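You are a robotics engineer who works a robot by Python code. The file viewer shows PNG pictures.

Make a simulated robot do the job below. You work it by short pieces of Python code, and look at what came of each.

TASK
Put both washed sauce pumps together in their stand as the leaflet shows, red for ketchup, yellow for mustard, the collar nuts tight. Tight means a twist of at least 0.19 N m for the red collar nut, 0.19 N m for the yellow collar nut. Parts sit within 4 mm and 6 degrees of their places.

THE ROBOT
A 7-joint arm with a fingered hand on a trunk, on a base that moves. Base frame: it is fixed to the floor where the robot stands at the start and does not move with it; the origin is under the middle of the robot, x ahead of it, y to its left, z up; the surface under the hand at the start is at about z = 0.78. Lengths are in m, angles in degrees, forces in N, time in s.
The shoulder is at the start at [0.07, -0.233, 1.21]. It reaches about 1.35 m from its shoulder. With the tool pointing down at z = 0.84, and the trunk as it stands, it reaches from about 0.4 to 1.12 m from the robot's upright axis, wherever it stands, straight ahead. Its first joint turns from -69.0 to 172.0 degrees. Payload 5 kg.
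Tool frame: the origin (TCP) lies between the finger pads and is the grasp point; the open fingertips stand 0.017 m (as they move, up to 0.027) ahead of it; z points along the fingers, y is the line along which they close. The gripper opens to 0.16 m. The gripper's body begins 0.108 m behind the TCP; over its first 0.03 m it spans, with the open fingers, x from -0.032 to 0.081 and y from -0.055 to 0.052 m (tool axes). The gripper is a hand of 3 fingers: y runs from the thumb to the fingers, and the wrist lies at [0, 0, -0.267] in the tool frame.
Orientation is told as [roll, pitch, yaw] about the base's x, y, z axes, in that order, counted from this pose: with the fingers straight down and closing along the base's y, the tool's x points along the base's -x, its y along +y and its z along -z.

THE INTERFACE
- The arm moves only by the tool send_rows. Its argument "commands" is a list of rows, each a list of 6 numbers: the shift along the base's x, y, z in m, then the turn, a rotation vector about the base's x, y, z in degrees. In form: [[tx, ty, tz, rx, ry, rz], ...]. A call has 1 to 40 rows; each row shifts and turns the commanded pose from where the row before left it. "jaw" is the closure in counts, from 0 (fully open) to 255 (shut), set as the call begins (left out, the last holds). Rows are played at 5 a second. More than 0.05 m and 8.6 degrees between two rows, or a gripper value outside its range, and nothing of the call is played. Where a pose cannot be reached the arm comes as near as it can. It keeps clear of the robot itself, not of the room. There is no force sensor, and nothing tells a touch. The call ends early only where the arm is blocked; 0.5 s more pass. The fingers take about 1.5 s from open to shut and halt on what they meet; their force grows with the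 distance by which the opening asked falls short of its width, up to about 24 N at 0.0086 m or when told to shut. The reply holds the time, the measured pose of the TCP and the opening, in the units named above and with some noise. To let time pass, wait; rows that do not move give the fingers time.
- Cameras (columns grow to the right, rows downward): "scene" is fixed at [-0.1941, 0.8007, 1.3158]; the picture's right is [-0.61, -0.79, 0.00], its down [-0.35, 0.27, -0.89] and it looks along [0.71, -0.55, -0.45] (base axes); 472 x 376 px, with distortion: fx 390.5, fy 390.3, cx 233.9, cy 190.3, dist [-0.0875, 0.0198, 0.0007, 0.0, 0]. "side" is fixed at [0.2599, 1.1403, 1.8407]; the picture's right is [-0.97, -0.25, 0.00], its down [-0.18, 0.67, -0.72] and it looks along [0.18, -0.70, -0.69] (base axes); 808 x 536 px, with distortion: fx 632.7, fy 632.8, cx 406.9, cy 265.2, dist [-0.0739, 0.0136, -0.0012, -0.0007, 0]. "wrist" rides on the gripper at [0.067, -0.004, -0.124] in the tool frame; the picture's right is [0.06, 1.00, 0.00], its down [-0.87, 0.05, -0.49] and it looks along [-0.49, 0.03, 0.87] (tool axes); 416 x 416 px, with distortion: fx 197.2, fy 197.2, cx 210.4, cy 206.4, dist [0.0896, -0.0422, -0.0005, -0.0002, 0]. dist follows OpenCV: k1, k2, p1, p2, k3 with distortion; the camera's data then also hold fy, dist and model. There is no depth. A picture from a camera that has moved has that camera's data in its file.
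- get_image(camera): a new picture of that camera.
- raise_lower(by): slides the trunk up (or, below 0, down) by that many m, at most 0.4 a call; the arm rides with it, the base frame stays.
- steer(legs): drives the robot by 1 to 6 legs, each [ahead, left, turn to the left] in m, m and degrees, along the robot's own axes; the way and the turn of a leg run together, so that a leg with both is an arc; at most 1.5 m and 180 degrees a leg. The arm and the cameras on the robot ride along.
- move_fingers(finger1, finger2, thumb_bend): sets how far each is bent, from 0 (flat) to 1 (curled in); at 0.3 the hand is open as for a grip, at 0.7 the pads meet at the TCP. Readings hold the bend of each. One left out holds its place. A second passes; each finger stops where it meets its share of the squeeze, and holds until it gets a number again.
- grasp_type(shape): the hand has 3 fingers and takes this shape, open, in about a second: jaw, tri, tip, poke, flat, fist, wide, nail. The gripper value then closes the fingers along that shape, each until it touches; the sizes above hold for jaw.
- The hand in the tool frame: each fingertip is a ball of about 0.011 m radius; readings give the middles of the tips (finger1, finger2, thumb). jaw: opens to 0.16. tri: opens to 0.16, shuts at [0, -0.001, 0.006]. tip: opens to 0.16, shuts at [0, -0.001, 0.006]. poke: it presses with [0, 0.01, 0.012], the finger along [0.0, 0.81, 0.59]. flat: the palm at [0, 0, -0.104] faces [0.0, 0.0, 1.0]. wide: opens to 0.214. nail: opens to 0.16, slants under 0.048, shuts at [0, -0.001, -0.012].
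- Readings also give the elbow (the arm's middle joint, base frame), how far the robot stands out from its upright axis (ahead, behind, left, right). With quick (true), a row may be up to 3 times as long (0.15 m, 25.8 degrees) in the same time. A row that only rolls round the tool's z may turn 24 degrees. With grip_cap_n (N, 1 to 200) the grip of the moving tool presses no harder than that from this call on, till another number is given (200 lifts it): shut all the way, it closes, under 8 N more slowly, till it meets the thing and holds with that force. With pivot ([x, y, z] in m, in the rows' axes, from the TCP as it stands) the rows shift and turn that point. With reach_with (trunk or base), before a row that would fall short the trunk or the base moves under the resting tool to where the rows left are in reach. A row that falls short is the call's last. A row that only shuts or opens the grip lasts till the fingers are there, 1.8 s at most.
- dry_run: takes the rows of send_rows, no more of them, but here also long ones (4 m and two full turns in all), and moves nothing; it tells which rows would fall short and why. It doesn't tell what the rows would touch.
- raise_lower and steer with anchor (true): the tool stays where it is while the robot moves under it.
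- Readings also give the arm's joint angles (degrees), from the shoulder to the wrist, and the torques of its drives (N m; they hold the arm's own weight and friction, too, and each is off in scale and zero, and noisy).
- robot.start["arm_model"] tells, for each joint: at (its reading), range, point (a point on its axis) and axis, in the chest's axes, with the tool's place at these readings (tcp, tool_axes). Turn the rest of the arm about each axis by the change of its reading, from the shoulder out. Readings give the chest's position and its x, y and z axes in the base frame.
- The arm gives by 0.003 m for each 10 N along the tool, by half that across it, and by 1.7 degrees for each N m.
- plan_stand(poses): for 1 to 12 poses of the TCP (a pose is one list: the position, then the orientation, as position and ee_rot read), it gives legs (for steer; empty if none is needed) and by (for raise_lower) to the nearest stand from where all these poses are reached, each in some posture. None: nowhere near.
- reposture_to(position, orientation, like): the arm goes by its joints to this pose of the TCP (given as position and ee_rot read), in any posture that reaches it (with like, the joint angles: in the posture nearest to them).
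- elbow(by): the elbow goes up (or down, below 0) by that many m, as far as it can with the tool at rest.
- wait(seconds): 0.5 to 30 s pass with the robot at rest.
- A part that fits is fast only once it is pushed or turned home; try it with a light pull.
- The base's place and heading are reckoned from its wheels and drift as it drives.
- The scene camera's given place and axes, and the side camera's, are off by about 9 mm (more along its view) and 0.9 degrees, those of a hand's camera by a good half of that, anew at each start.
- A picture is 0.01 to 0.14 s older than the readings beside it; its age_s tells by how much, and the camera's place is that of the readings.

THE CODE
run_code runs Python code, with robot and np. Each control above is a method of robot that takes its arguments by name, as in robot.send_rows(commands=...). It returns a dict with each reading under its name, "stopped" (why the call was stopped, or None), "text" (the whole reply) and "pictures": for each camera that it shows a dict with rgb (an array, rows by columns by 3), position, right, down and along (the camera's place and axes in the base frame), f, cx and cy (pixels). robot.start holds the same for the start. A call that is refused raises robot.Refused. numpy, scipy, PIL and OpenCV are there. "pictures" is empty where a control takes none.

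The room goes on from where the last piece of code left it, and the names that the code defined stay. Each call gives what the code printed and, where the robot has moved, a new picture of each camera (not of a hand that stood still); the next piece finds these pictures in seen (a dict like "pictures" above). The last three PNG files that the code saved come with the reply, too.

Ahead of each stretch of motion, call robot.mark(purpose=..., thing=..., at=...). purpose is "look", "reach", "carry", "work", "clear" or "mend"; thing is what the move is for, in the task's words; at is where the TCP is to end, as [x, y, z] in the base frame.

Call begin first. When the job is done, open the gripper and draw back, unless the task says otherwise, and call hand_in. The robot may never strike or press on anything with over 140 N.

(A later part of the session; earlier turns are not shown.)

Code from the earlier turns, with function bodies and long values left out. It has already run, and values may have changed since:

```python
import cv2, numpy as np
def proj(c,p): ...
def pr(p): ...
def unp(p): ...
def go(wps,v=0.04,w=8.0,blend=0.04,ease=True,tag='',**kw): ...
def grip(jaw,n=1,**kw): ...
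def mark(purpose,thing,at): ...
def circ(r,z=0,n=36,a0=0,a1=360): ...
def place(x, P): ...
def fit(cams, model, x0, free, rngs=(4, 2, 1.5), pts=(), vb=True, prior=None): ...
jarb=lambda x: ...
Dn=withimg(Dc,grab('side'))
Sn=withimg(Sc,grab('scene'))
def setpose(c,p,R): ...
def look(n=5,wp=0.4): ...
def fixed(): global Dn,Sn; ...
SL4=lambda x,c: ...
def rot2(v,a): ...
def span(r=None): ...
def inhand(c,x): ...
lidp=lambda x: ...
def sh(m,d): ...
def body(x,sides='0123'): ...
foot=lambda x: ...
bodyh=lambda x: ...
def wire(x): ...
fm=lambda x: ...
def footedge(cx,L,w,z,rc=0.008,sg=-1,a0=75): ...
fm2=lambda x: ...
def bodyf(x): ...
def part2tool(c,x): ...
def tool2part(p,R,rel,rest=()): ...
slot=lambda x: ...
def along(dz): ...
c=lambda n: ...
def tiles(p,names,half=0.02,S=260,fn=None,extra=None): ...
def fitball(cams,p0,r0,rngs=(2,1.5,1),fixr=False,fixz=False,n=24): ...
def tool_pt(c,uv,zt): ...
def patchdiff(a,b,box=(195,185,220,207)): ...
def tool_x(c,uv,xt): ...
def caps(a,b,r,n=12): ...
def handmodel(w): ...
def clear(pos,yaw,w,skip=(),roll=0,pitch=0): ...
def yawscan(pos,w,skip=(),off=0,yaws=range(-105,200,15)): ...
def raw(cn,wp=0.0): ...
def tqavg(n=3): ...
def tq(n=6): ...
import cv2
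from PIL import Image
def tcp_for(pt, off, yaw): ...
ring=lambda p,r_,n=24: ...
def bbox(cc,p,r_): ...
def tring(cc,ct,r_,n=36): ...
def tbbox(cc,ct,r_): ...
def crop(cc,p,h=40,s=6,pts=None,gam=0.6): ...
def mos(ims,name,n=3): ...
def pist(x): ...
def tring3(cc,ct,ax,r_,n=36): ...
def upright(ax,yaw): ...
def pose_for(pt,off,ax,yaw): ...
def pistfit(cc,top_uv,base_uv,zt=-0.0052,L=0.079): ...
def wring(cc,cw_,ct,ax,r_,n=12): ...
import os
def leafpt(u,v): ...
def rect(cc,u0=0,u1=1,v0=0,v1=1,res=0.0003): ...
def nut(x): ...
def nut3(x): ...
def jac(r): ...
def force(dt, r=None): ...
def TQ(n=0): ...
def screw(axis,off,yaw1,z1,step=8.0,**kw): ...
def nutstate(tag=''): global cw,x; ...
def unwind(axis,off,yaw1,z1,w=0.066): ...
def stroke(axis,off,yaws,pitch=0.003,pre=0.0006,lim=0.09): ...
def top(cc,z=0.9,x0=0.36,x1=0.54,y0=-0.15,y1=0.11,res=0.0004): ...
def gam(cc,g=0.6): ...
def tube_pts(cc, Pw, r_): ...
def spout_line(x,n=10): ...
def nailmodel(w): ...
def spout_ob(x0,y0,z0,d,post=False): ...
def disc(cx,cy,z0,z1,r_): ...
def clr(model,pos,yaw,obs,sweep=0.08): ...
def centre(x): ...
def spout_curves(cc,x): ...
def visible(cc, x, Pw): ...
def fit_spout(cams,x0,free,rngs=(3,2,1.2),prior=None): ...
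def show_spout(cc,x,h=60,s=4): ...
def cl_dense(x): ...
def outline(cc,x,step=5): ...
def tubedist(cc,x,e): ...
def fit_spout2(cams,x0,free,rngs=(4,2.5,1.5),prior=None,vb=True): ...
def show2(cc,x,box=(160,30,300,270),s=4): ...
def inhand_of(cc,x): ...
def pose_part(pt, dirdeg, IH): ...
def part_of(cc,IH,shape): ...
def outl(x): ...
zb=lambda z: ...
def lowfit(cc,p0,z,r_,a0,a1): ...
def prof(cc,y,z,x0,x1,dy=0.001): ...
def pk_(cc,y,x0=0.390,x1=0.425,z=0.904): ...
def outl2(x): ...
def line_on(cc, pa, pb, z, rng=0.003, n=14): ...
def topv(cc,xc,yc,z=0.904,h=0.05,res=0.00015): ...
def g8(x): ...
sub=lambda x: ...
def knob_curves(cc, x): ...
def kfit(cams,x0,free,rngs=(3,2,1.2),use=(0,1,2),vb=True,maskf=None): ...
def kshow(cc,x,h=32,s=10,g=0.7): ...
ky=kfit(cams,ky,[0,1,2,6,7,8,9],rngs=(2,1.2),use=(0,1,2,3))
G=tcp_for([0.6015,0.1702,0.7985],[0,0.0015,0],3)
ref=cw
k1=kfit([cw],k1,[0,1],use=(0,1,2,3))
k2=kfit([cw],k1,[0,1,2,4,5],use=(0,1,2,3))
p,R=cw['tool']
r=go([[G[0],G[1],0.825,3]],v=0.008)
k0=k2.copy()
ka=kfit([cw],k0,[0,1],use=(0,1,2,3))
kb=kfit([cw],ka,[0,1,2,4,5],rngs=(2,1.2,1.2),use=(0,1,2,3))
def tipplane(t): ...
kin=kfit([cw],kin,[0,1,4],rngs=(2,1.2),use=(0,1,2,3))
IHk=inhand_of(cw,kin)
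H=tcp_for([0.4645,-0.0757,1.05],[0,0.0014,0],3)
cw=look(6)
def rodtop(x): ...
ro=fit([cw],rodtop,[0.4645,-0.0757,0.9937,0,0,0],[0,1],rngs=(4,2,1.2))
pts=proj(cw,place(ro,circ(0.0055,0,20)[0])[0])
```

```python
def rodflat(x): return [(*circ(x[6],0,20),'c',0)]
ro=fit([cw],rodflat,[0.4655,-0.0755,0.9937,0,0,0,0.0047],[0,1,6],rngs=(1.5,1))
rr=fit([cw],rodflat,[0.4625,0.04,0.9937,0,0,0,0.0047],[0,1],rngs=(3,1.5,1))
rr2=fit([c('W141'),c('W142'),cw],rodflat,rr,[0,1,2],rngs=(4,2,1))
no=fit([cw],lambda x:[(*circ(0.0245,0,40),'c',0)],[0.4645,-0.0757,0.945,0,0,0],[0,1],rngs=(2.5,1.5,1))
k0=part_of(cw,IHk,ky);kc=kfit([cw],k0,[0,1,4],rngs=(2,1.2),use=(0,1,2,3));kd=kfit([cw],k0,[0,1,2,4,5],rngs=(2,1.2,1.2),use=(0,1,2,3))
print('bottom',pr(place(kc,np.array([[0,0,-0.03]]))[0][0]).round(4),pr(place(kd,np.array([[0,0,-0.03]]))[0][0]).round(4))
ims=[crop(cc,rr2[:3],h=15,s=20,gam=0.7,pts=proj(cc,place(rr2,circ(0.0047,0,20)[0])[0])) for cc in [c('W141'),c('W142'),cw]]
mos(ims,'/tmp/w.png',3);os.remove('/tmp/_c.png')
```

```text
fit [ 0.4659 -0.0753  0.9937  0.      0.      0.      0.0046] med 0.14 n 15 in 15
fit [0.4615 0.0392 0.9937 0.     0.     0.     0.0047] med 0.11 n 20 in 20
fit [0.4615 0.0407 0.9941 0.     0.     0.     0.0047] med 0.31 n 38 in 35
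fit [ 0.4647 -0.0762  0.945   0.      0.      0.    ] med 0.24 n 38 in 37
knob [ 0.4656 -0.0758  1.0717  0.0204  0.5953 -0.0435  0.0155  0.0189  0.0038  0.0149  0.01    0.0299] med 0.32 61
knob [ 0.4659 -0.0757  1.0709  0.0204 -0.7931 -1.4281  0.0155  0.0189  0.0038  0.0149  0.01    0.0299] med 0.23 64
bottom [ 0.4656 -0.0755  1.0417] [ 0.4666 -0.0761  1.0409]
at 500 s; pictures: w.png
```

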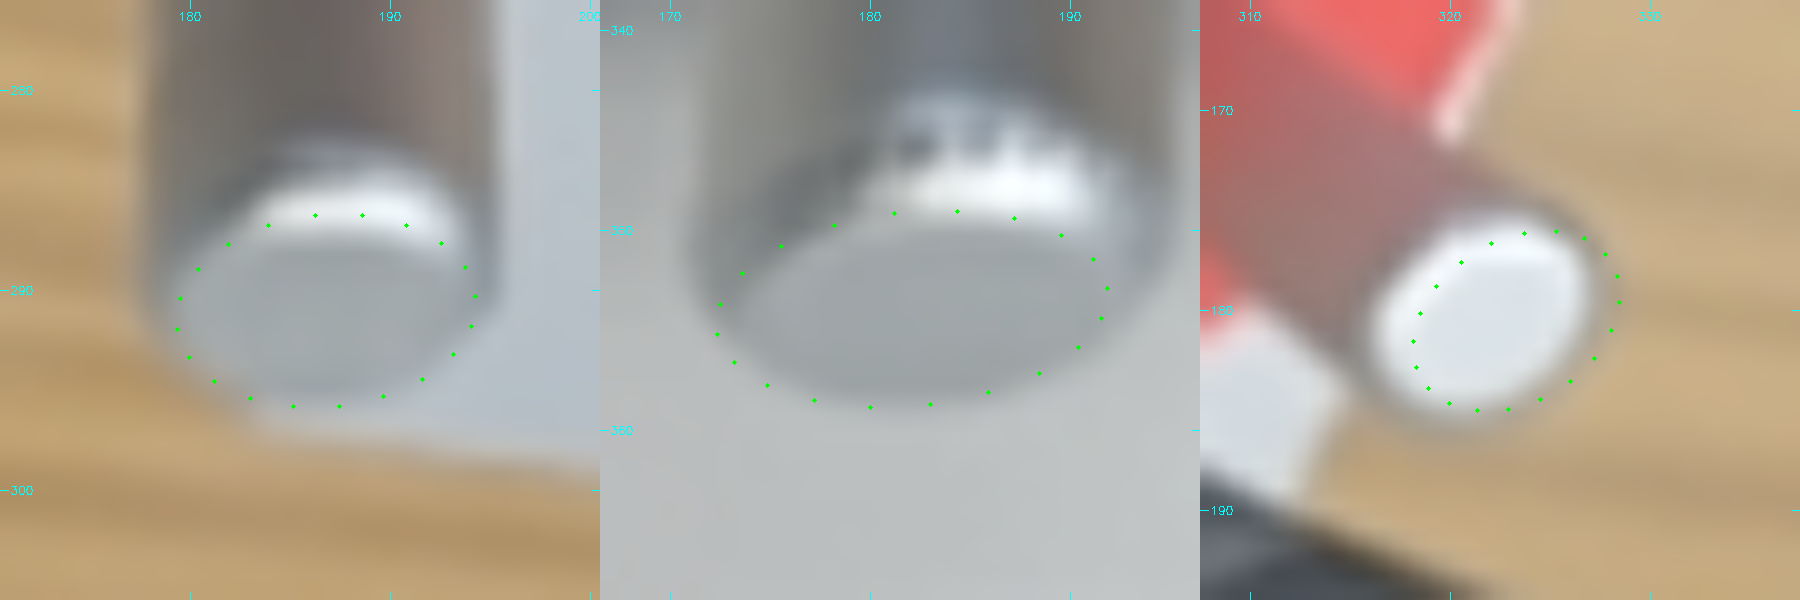

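```python
K=np.array([0.4649,-0.0770])
r=go([[*K,1.006,3]],v=0.015);T0=TQ(1)
mark('work','yellow knob',[*K,0.96])
r=go([[*K,0.994,3]],v=0.004,grip_cap_n=24);f=force(TQ(1)-T0);print(f.round(2),r['fingertips'])
cw=look(6)
k0=part_of(cw,IHk,ky);kd=kfit([cw],k0,[0,1,2,4,5],rngs=(3,2,1.2,1.2),use=(0,1,2,3));print(inhand_of(cw,kd)[0])
Dn,Sn=fixed()
mos([kshow(cw,kd,h=60,s=5),crop(Dn,[0.465,-0.075,0.98],h=30,s=10,gam=0.7),crop(Sn,[0.465,-0.075,0.98],h=30,s=10,gam=0.7)],'/tmp/x.png',3);os.remove('/tmp/_c.png')
```

```text
t=500.9 pos'=[ 0.4658 -0.0785  1.006 ] yaw'=3.0 err=[ 0.9 -1.5  0. ] rot=[ 0.   0.  -0.2] w=0.0272 q=[108.7, 51.5, -120.3, 126.2, -71.1, 0.1, 59.2] elb'=[ 0.24 -0.41  1.51] tq=[38.27, -7.29, 17.62, 3.33, 0.54, 0.9, 0.84] 
 t=502.9 pos'=[ 0.4647 -0.077   0.9934] yaw'=3.0 err=[-0.2 -0.  -0.6] rot=[ 0.   0.  -0.2] w=0.0266 q=[107.9, 51.2, -121.3, 126.0, -69.9, -1.0, 59.1] elb'=[ 0.24 -0.41  1.51] tq=[37.84, -6.55, 16.83, 2.66, 0.58, 0.88, 0.75] 
[ 0.18 -0.04 -0.78  0.04] [[0.0141, 0.0231, -0.0122], [-0.0149, 0.0228, -0.0129], [-0.0002, -0.0275, -0.014]]
W152 tool [ 0.4651 -0.0768  0.9933] cam-cmd [ 1.   0.6 -1.6]
knob [ 0.4652 -0.0758  1.0171 -0.0138  2.5257  2.6344  0.0155  0.0189  0.0038  0.0149  0.01    0.0299] med 0.19 60
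[-0.00012257  0.00098796 -0.02373973]
Traceback (most recent call last):
  File "code200", line 7, in <module>
    Dn,Sn=fixed()
    ^^^^^
TypeError: cannot unpack non-iterable NoneType object
at 503 s; pictures: scene, wrist, side
```

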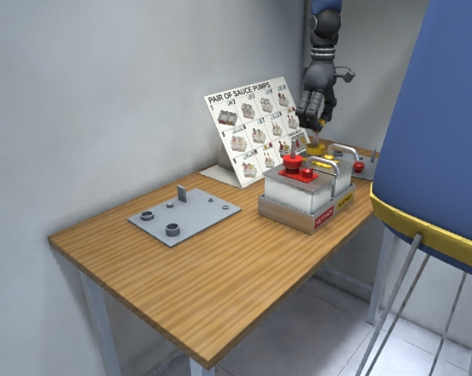

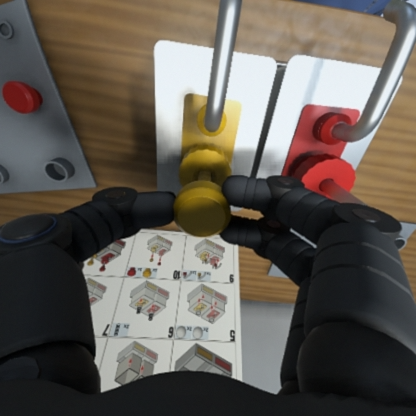

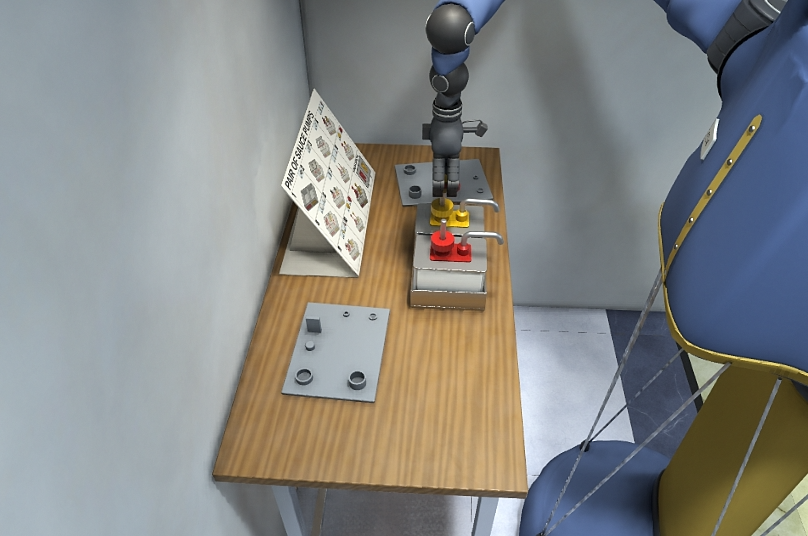

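```python
for z in (0.984,0.974,0.966,0.960):
    r=go([[*K,z,3]],v=0.005);f=force(TQ()-T0);print(z,f.round(2),r['fingertips'])
    if f[2]<-9: break
cw=look(6,wp=0.1)
k0=part_of(cw,IHk,ky);kd=kfit([cw],k0,[0,1,2,4,5],rngs=(3,2,1.2,1.2),use=(0,1,2,3));print(inhand_of(cw,kd)[0])
fixed()
mos([kshow(cw,kd,h=60,s=5),crop(Dn,[0.465,-0.075,0.96],h=30,s=10,gam=0.7),crop(Sn,[0.465,-0.075,0.96],h=30,s=10,gam=0.7)],'/tmp/x.png',3);os.remove('/tmp/_c.png')
```

```text
t=504.3 pos'=[ 0.4654 -0.0763  0.9897] yaw'=3.0 err=[0.5 0.7 5.7] rot=[ 0.01 -0.1  -0.2 ] w=0.0277 q=[107.4, 51.1, -121.3, 125.7, -69.6, -1.5, 58.8] elb'=[ 0.25 -0.4   1.5 ] tq=[30.13, -6.85, 11.51, 3.16, 0.42, 0.95, 0.78] 
0.984 [  0.01  -0.2  -15.22   0.03] [[0.0152, 0.0227, -0.0128], [-0.0146, 0.0232, -0.0135], [0.0002, -0.026, -0.015]]
W153 tool [ 0.4653 -0.0764  0.9887] cam-cmd [0.4 0.7 4.8]
knob [ 0.4657 -0.075   1.0133 -0.0989  1.1862  3.3151  0.0155  0.0189  0.0038  0.0149  0.01    0.0299] med 0.17 60
[-0.00046607  0.00139352 -0.02458468]
at 504 s; pictures: scene, wrist, side, x.png
```

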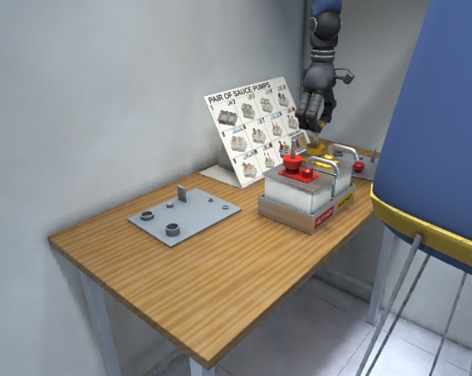

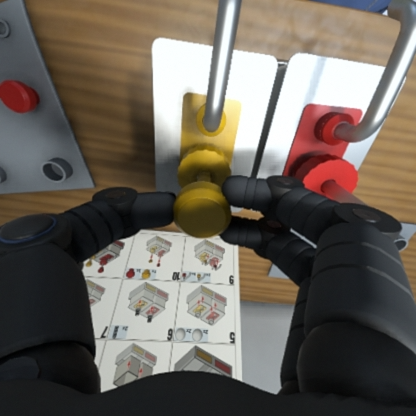

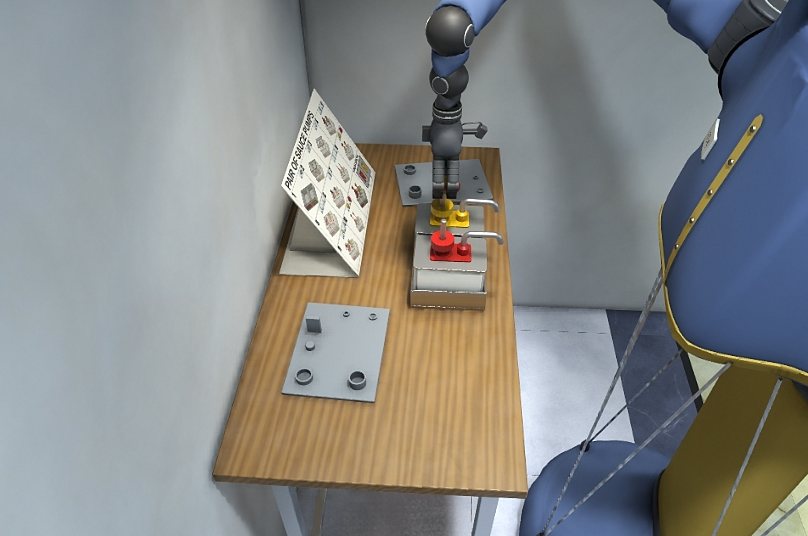

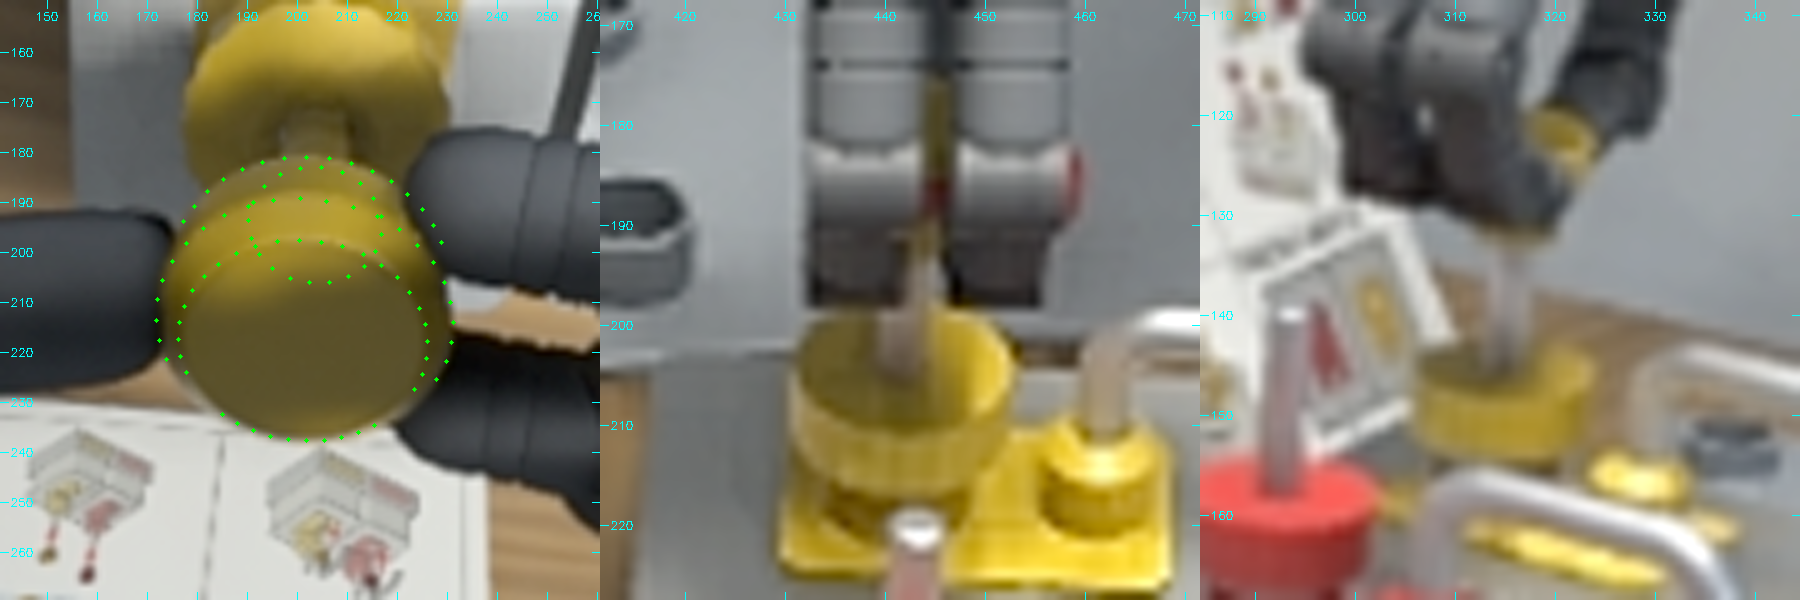

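```python
r=go([[*K,0.982,3]],v=0.005);f=force(TQ()-T0);print(f.round(2),r['fingertips'])
ca=look(5,wp=0.0)
r=go([[*K,0.9955,3]],v=0.005);f=force(TQ(1)-T0);print(f.round(2),r['fingertips'])
cw=look(6,wp=0.1)
def ovl(A,B,x0,y0,x1,y1,s,name):
    A=A['rgb'].astype(np.float32);B=B['rgb'].astype(np.float32)
    D=np.stack([cv2.cvtColor(g8(A),cv2.COLOR_RGB2GRAY),cv2.cvtColor(g8(B),cv2.COLOR_RGB2GRAY),cv2.cvtColor(g8(B),cv2.COLOR_RGB2GRAY)],2)
    sub=lambda x:cv2.resize(x[y0:y1,x0:x1],None,fx=s,fy=s,interpolation=cv2.INTER_CUBIC)
    Image.fromarray(np.hstack([sub(g8(A)),sub(g8(B)),sub(D)])).save(name)
ovl(ca,cw,140,20,300,260,4,'/tmp/y.png')
```

```text
t=505.0 pos'=[ 0.4666 -0.0762  0.9889] yaw'=3.0 err=[1.7 0.8 6.9] rot=[ 0.01 -0.2   0.  ] w=0.0284 q=[107.3, 51.2, -121.2, 125.6, -69.6, -1.6, 58.8] elb'=[ 0.24 -0.41  1.5 ] tq=[28.58, -6.76, 10.38, 3.74, 0.2, 0.98, 0.88] 
[ -0.44  -0.59 -17.57  -0.06] [[0.0145, 0.0212, -0.0133], [-0.0146, 0.0232, -0.0135], [0.0002, -0.026, -0.015]]
W154 tool [ 0.4667 -0.0761  0.9886] cam-cmd [1.9 1.  6.2]
 t=506.2 pos'=[ 0.4643 -0.0778  0.9955] yaw'=3.0 err=[-0.6 -0.8  0. ] rot=[ 0.09  0.11 -0.1 ] w=0.027 q=[107.9, 51.5, -120.8, 126.0, -70.3, -0.9, 59.0] elb'=[ 0.24 -0.41  1.5 ] tq=[37.87, -6.22, 17.21, 2.8, 0.41, 0.97, 0.79] 
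[-0.05 -0.5  -0.6   0.  ] [[0.014, 0.0228, -0.0133], [-0.0151, 0.0233, -0.0117], [0.0002, -0.026, -0.015]]
W155 tool [ 0.4653 -0.0778  0.9957] cam-cmd [ 1.4 -1.1  0.5]
at 507 s; pictures: scene, wrist, side, y.png
```

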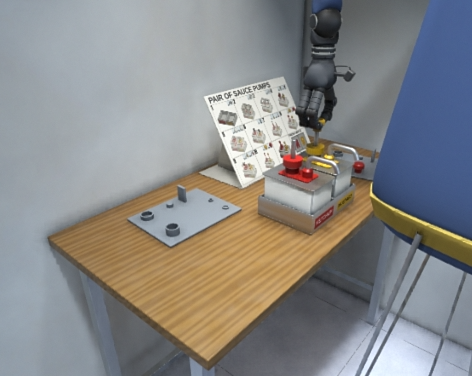

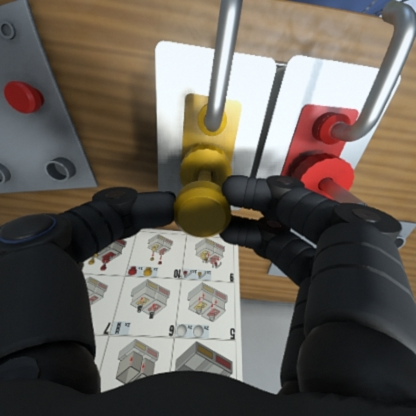

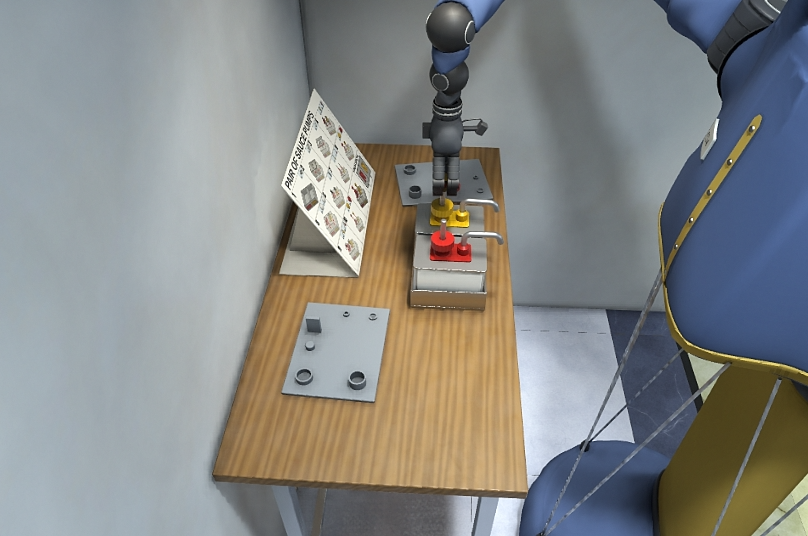

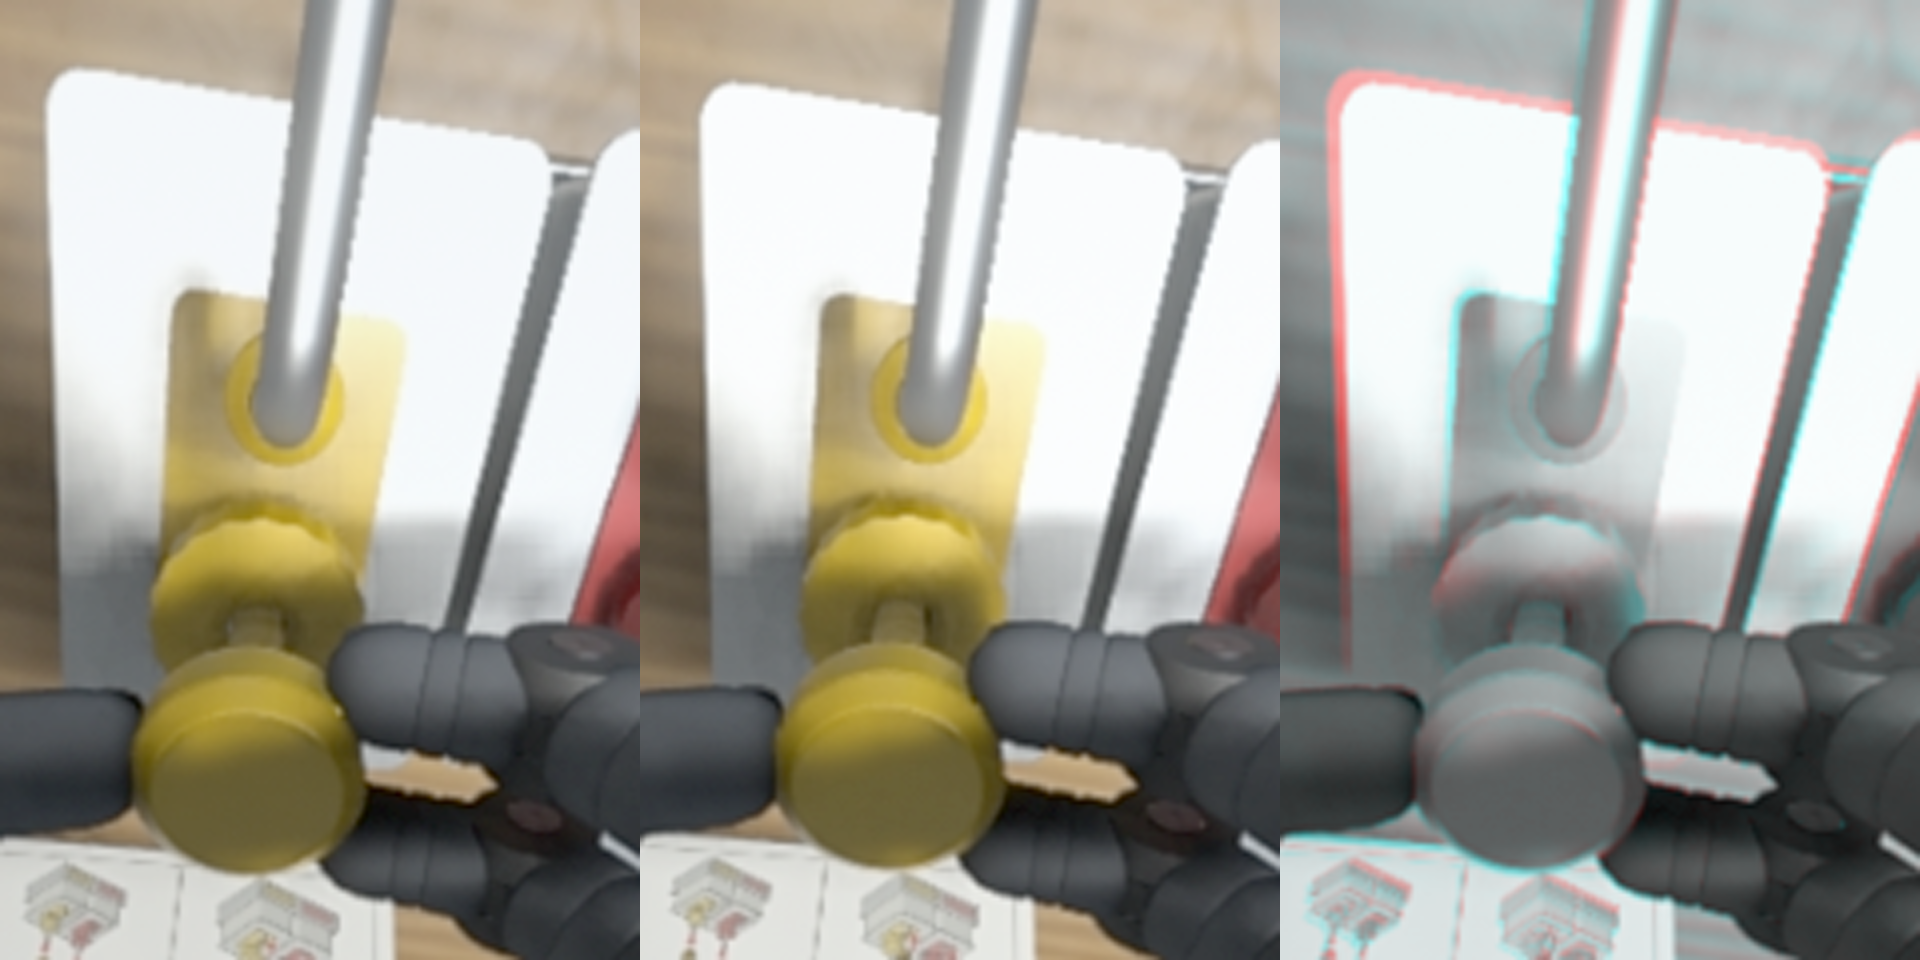

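```python
ims=[]
for i in range(80,100):
    cc=c('W%d'%i);im=g8(cc['rgb'].astype(np.float32)).copy();cv2.putText(im,'W%d z%.3f'%(i,pr(cc['tool'][0])[2]),(5,400),0,0.7,(0,255,0),2);ims.append(im)
mos(ims,'/tmp/z.png',5)
```

```text
at 507 s; pictures: none, as the robot has not moved
```

View /tmp/z.png

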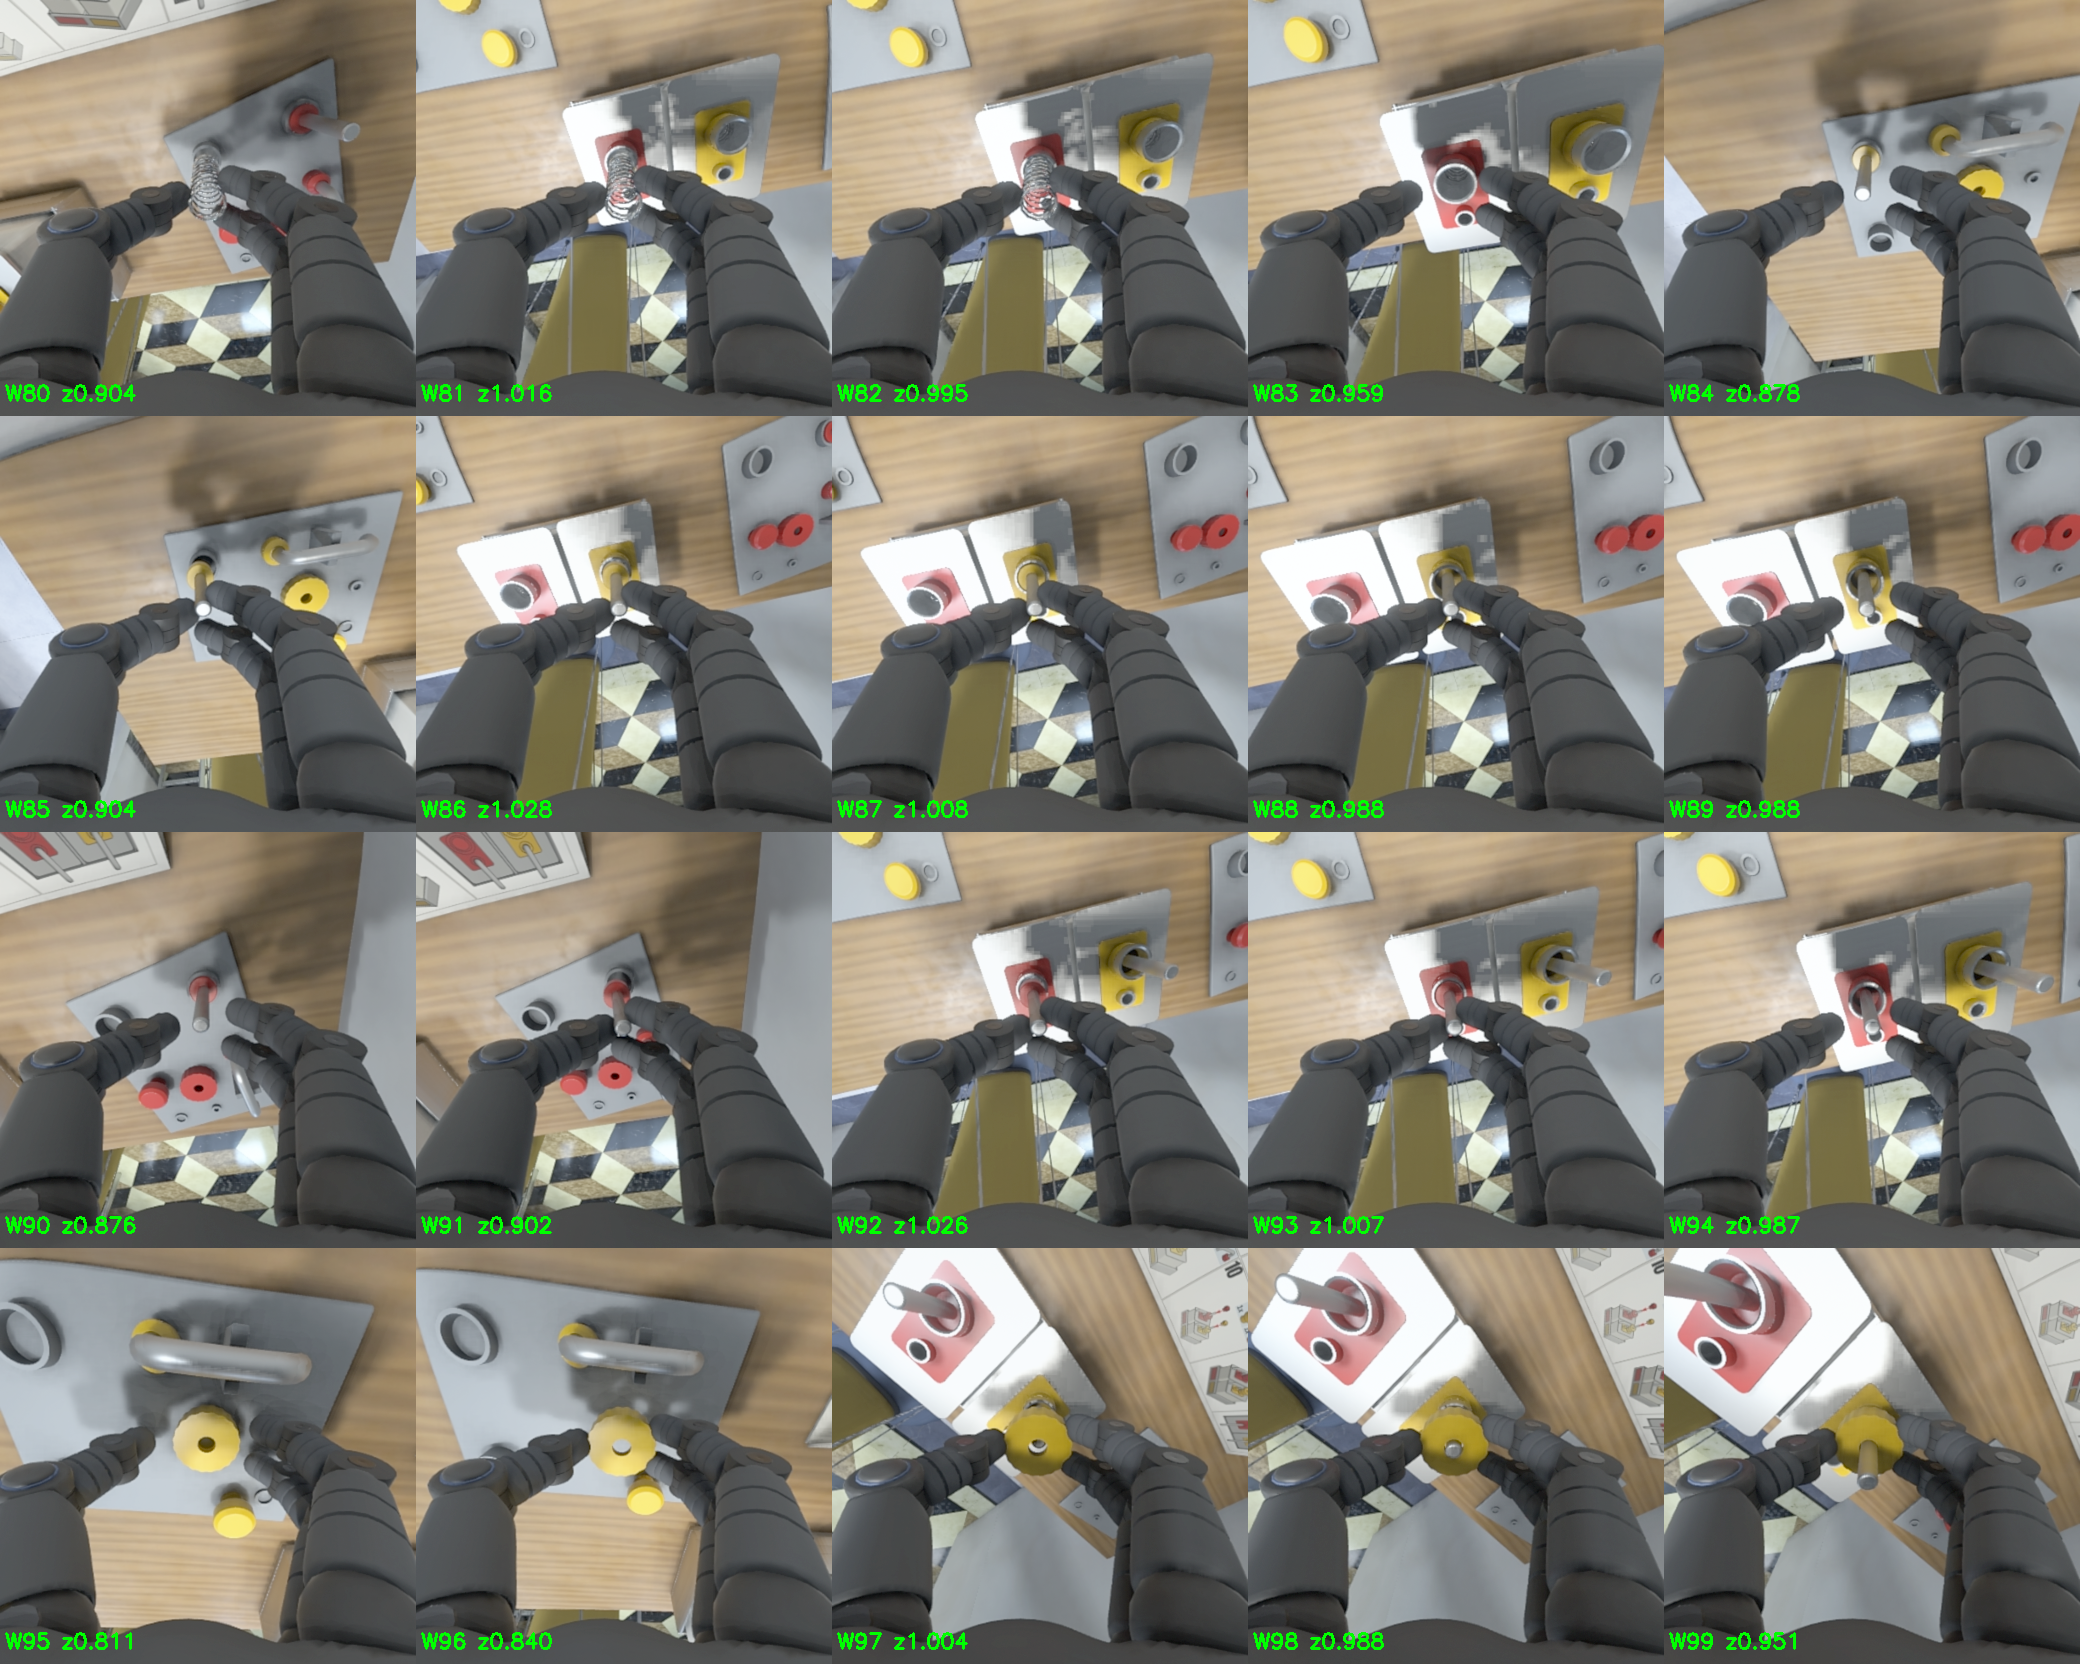

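```python
def nutz(cc,p):
    x=fit([cc],lambda x:[(*circ(0.0245,0,30,95,265),'c',0)],[p[0],p[1],0.945,0,0,0],[0,1],rngs=(3,1.5,1),vb=False)
    return x[:2].round(4)
def flx(cc,y):
    return line_on(cc,[0.402,y-0.022],[0.402,y-0.012],0.904,n=8)[1],line_on(cc,[0.402,y+0.013],[0.402,y+0.022],0.904,n=8)[1]
r=go([[*K,1.009,3]],v=0.006);f=force(TQ(1)-T0);print(f.round(2),r['fingertips'])
cw=look(6,wp=0.2);fixed()
for n in ['W152','W153','W154','W155',cw['name']]: print(n,nutz(c(n),[0.4647,-0.0762]),flx(c(n),-0.075))
mos([crop(cw,[0.465,-0.075,0.97],h=60,s=5,gam=0.6),crop(Dn,[0.465,-0.075,0.98],h=30,s=10,gam=0.7),crop(Sn,[0.465,-0.075,0.98],h=20,s=15,gam=0.7)],'/tmp/x2.png',3);os.remove('/tmp/_c.png')
```

```text
t=508.0 pos'=[ 0.4652 -0.0764  1.01  ] yaw'=3.0 err=[0.3 0.6 1. ] rot=[ 0.09  0.11 -0.1 ] w=0.027 q=[108.9, 51.4, -120.6, 126.2, -70.8, 0.1, 59.3] elb'=[ 0.24 -0.41  1.52] tq=[38.41, -6.58, 17.38, 3.37, 0.38, 1.04, 0.83] 
[-0.28 -0.24  0.19 -0.02] [[0.014, 0.0228, -0.0133], [-0.0151, 0.0233, -0.0117], [0.0002, -0.026, -0.015]]
W156 tool [ 0.4661 -0.0769  1.0098] cam-cmd [ 2.6 -0.4  1. ]
W152 [ 0.4651 -0.0747] (np.float64(0.15), np.float64(-0.89))
W153 [ 0.4647 -0.0748] (np.float64(0.49), np.float64(-0.46))
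W154 [ 0.466  -0.0746] (np.float64(-0.77), np.float64(-1.72))
W155 [ 0.4653 -0.0751] (np.float64(0.11), np.float64(-1.03))
W156 [ 0.465  -0.0748] (np.float64(0.2), np.float64(-0.86))
at 508 s; pictures: scene, wrist, side, x2.png
```

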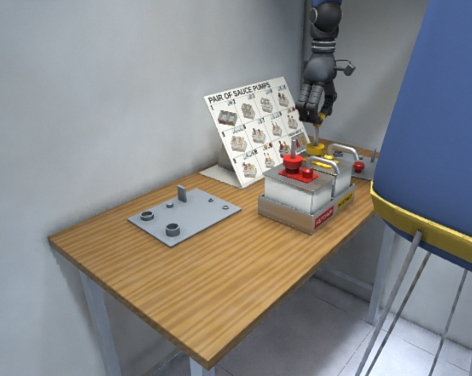

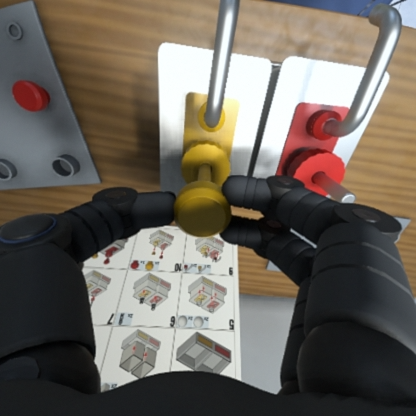

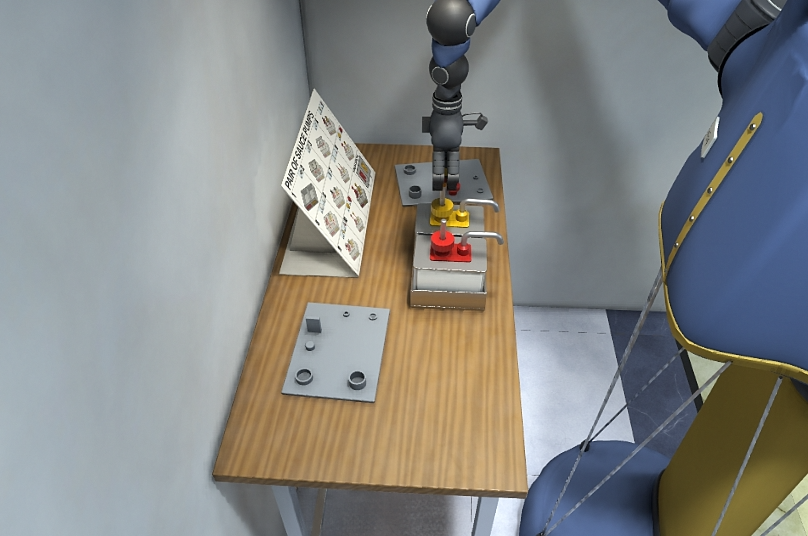

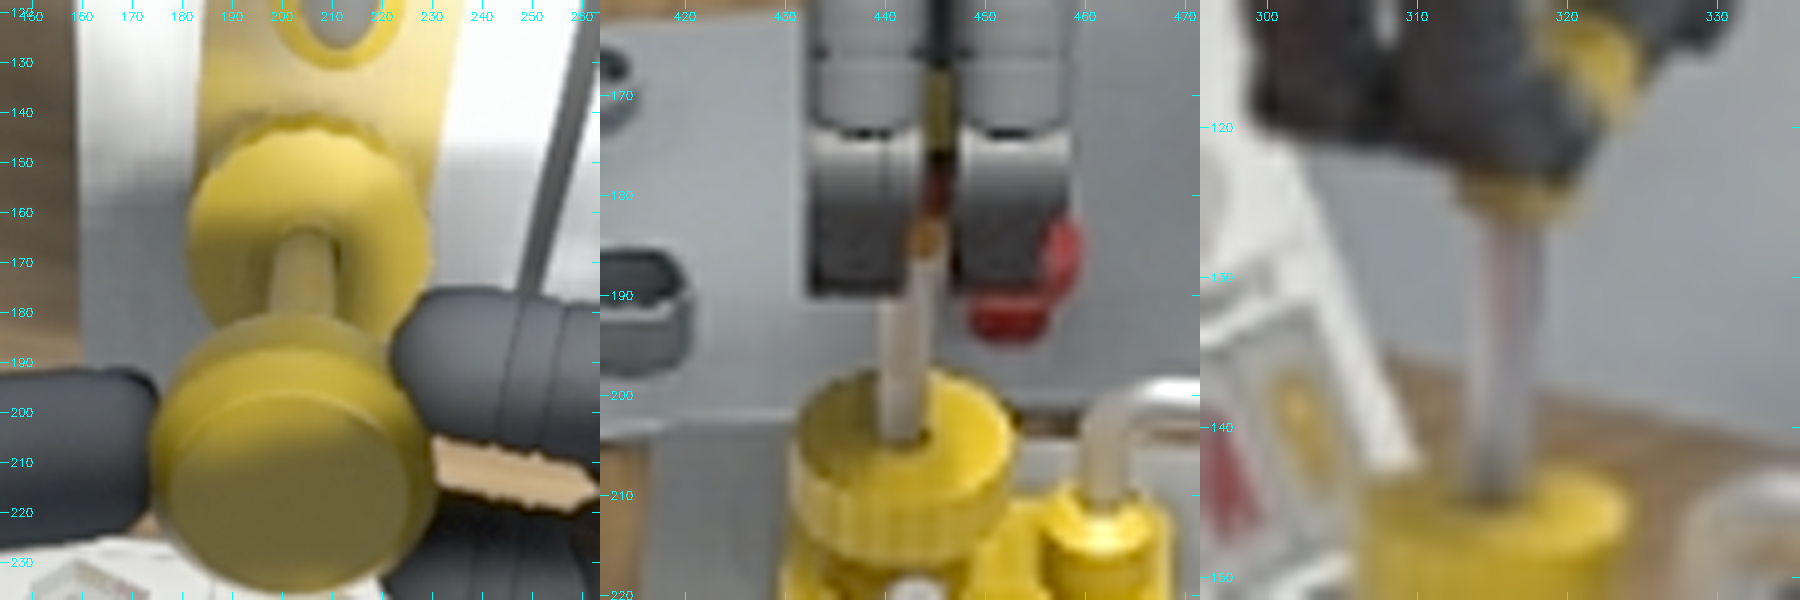

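```python
print(proj(Sn,unp(np.array([0.4655,-0.0755,0.9937]))[None]),proj(Sn,unp(np.array([0.4655,-0.0755,1.003]))[None]))
ca=cw
r=go([[*K,1.017,3]],v=0.005);f=force(TQ(1)-T0);print(f.round(2),r['fingertips'])
cw=look(6,wp=0.2);fixed()
print(nutz(cw,[0.4647,-0.0762]),flx(cw,-0.075))
mos([crop(cw,[0.465,-0.075,0.97],h=60,s=5,gam=0.6),crop(Dn,[0.465,-0.075,0.98],h=30,s=10,gam=0.7),crop(Sn,[0.465,-0.075,0.98],h=20,s=15,gam=0.7)],'/tmp/x3.png',3);os.remove('/tmp/_c.png')
ovl(ca,cw,140,20,300,260,4,'/tmp/y2.png')
```

```text
[[316.52801081 127.661437  ]] [[316.79107771 124.33745285]]
 t=509.8 pos'=[ 0.4658 -0.0776  1.0178] yaw'=3.0 err=[ 0.9 -0.6  0.8] rot=[ 0.09  0.11 -0.1 ] w=0.0264 q=[109.5, 51.6, -120.2, 126.5, -71.4, 0.8, 59.4] elb'=[ 0.24 -0.41  1.52] tq=[40.41, -7.35, 18.89, 2.74, 0.55, 0.87, 0.78] 
[ 0.61 -0.01  3.36  0.03] [[0.0156, 0.0224, -0.0128], [-0.0151, 0.0233, -0.0117], [0.001, -0.026, -0.0131]]
W157 tool [ 0.4661 -0.0778  1.0169] cam-cmd [ 2.2 -1.4 -1.1]
[ 0.4663 -0.0761] (np.float64(-0.45), np.float64(-1.62))
at 510 s; pictures: scene, wrist, side, x3.png, y2.png
```

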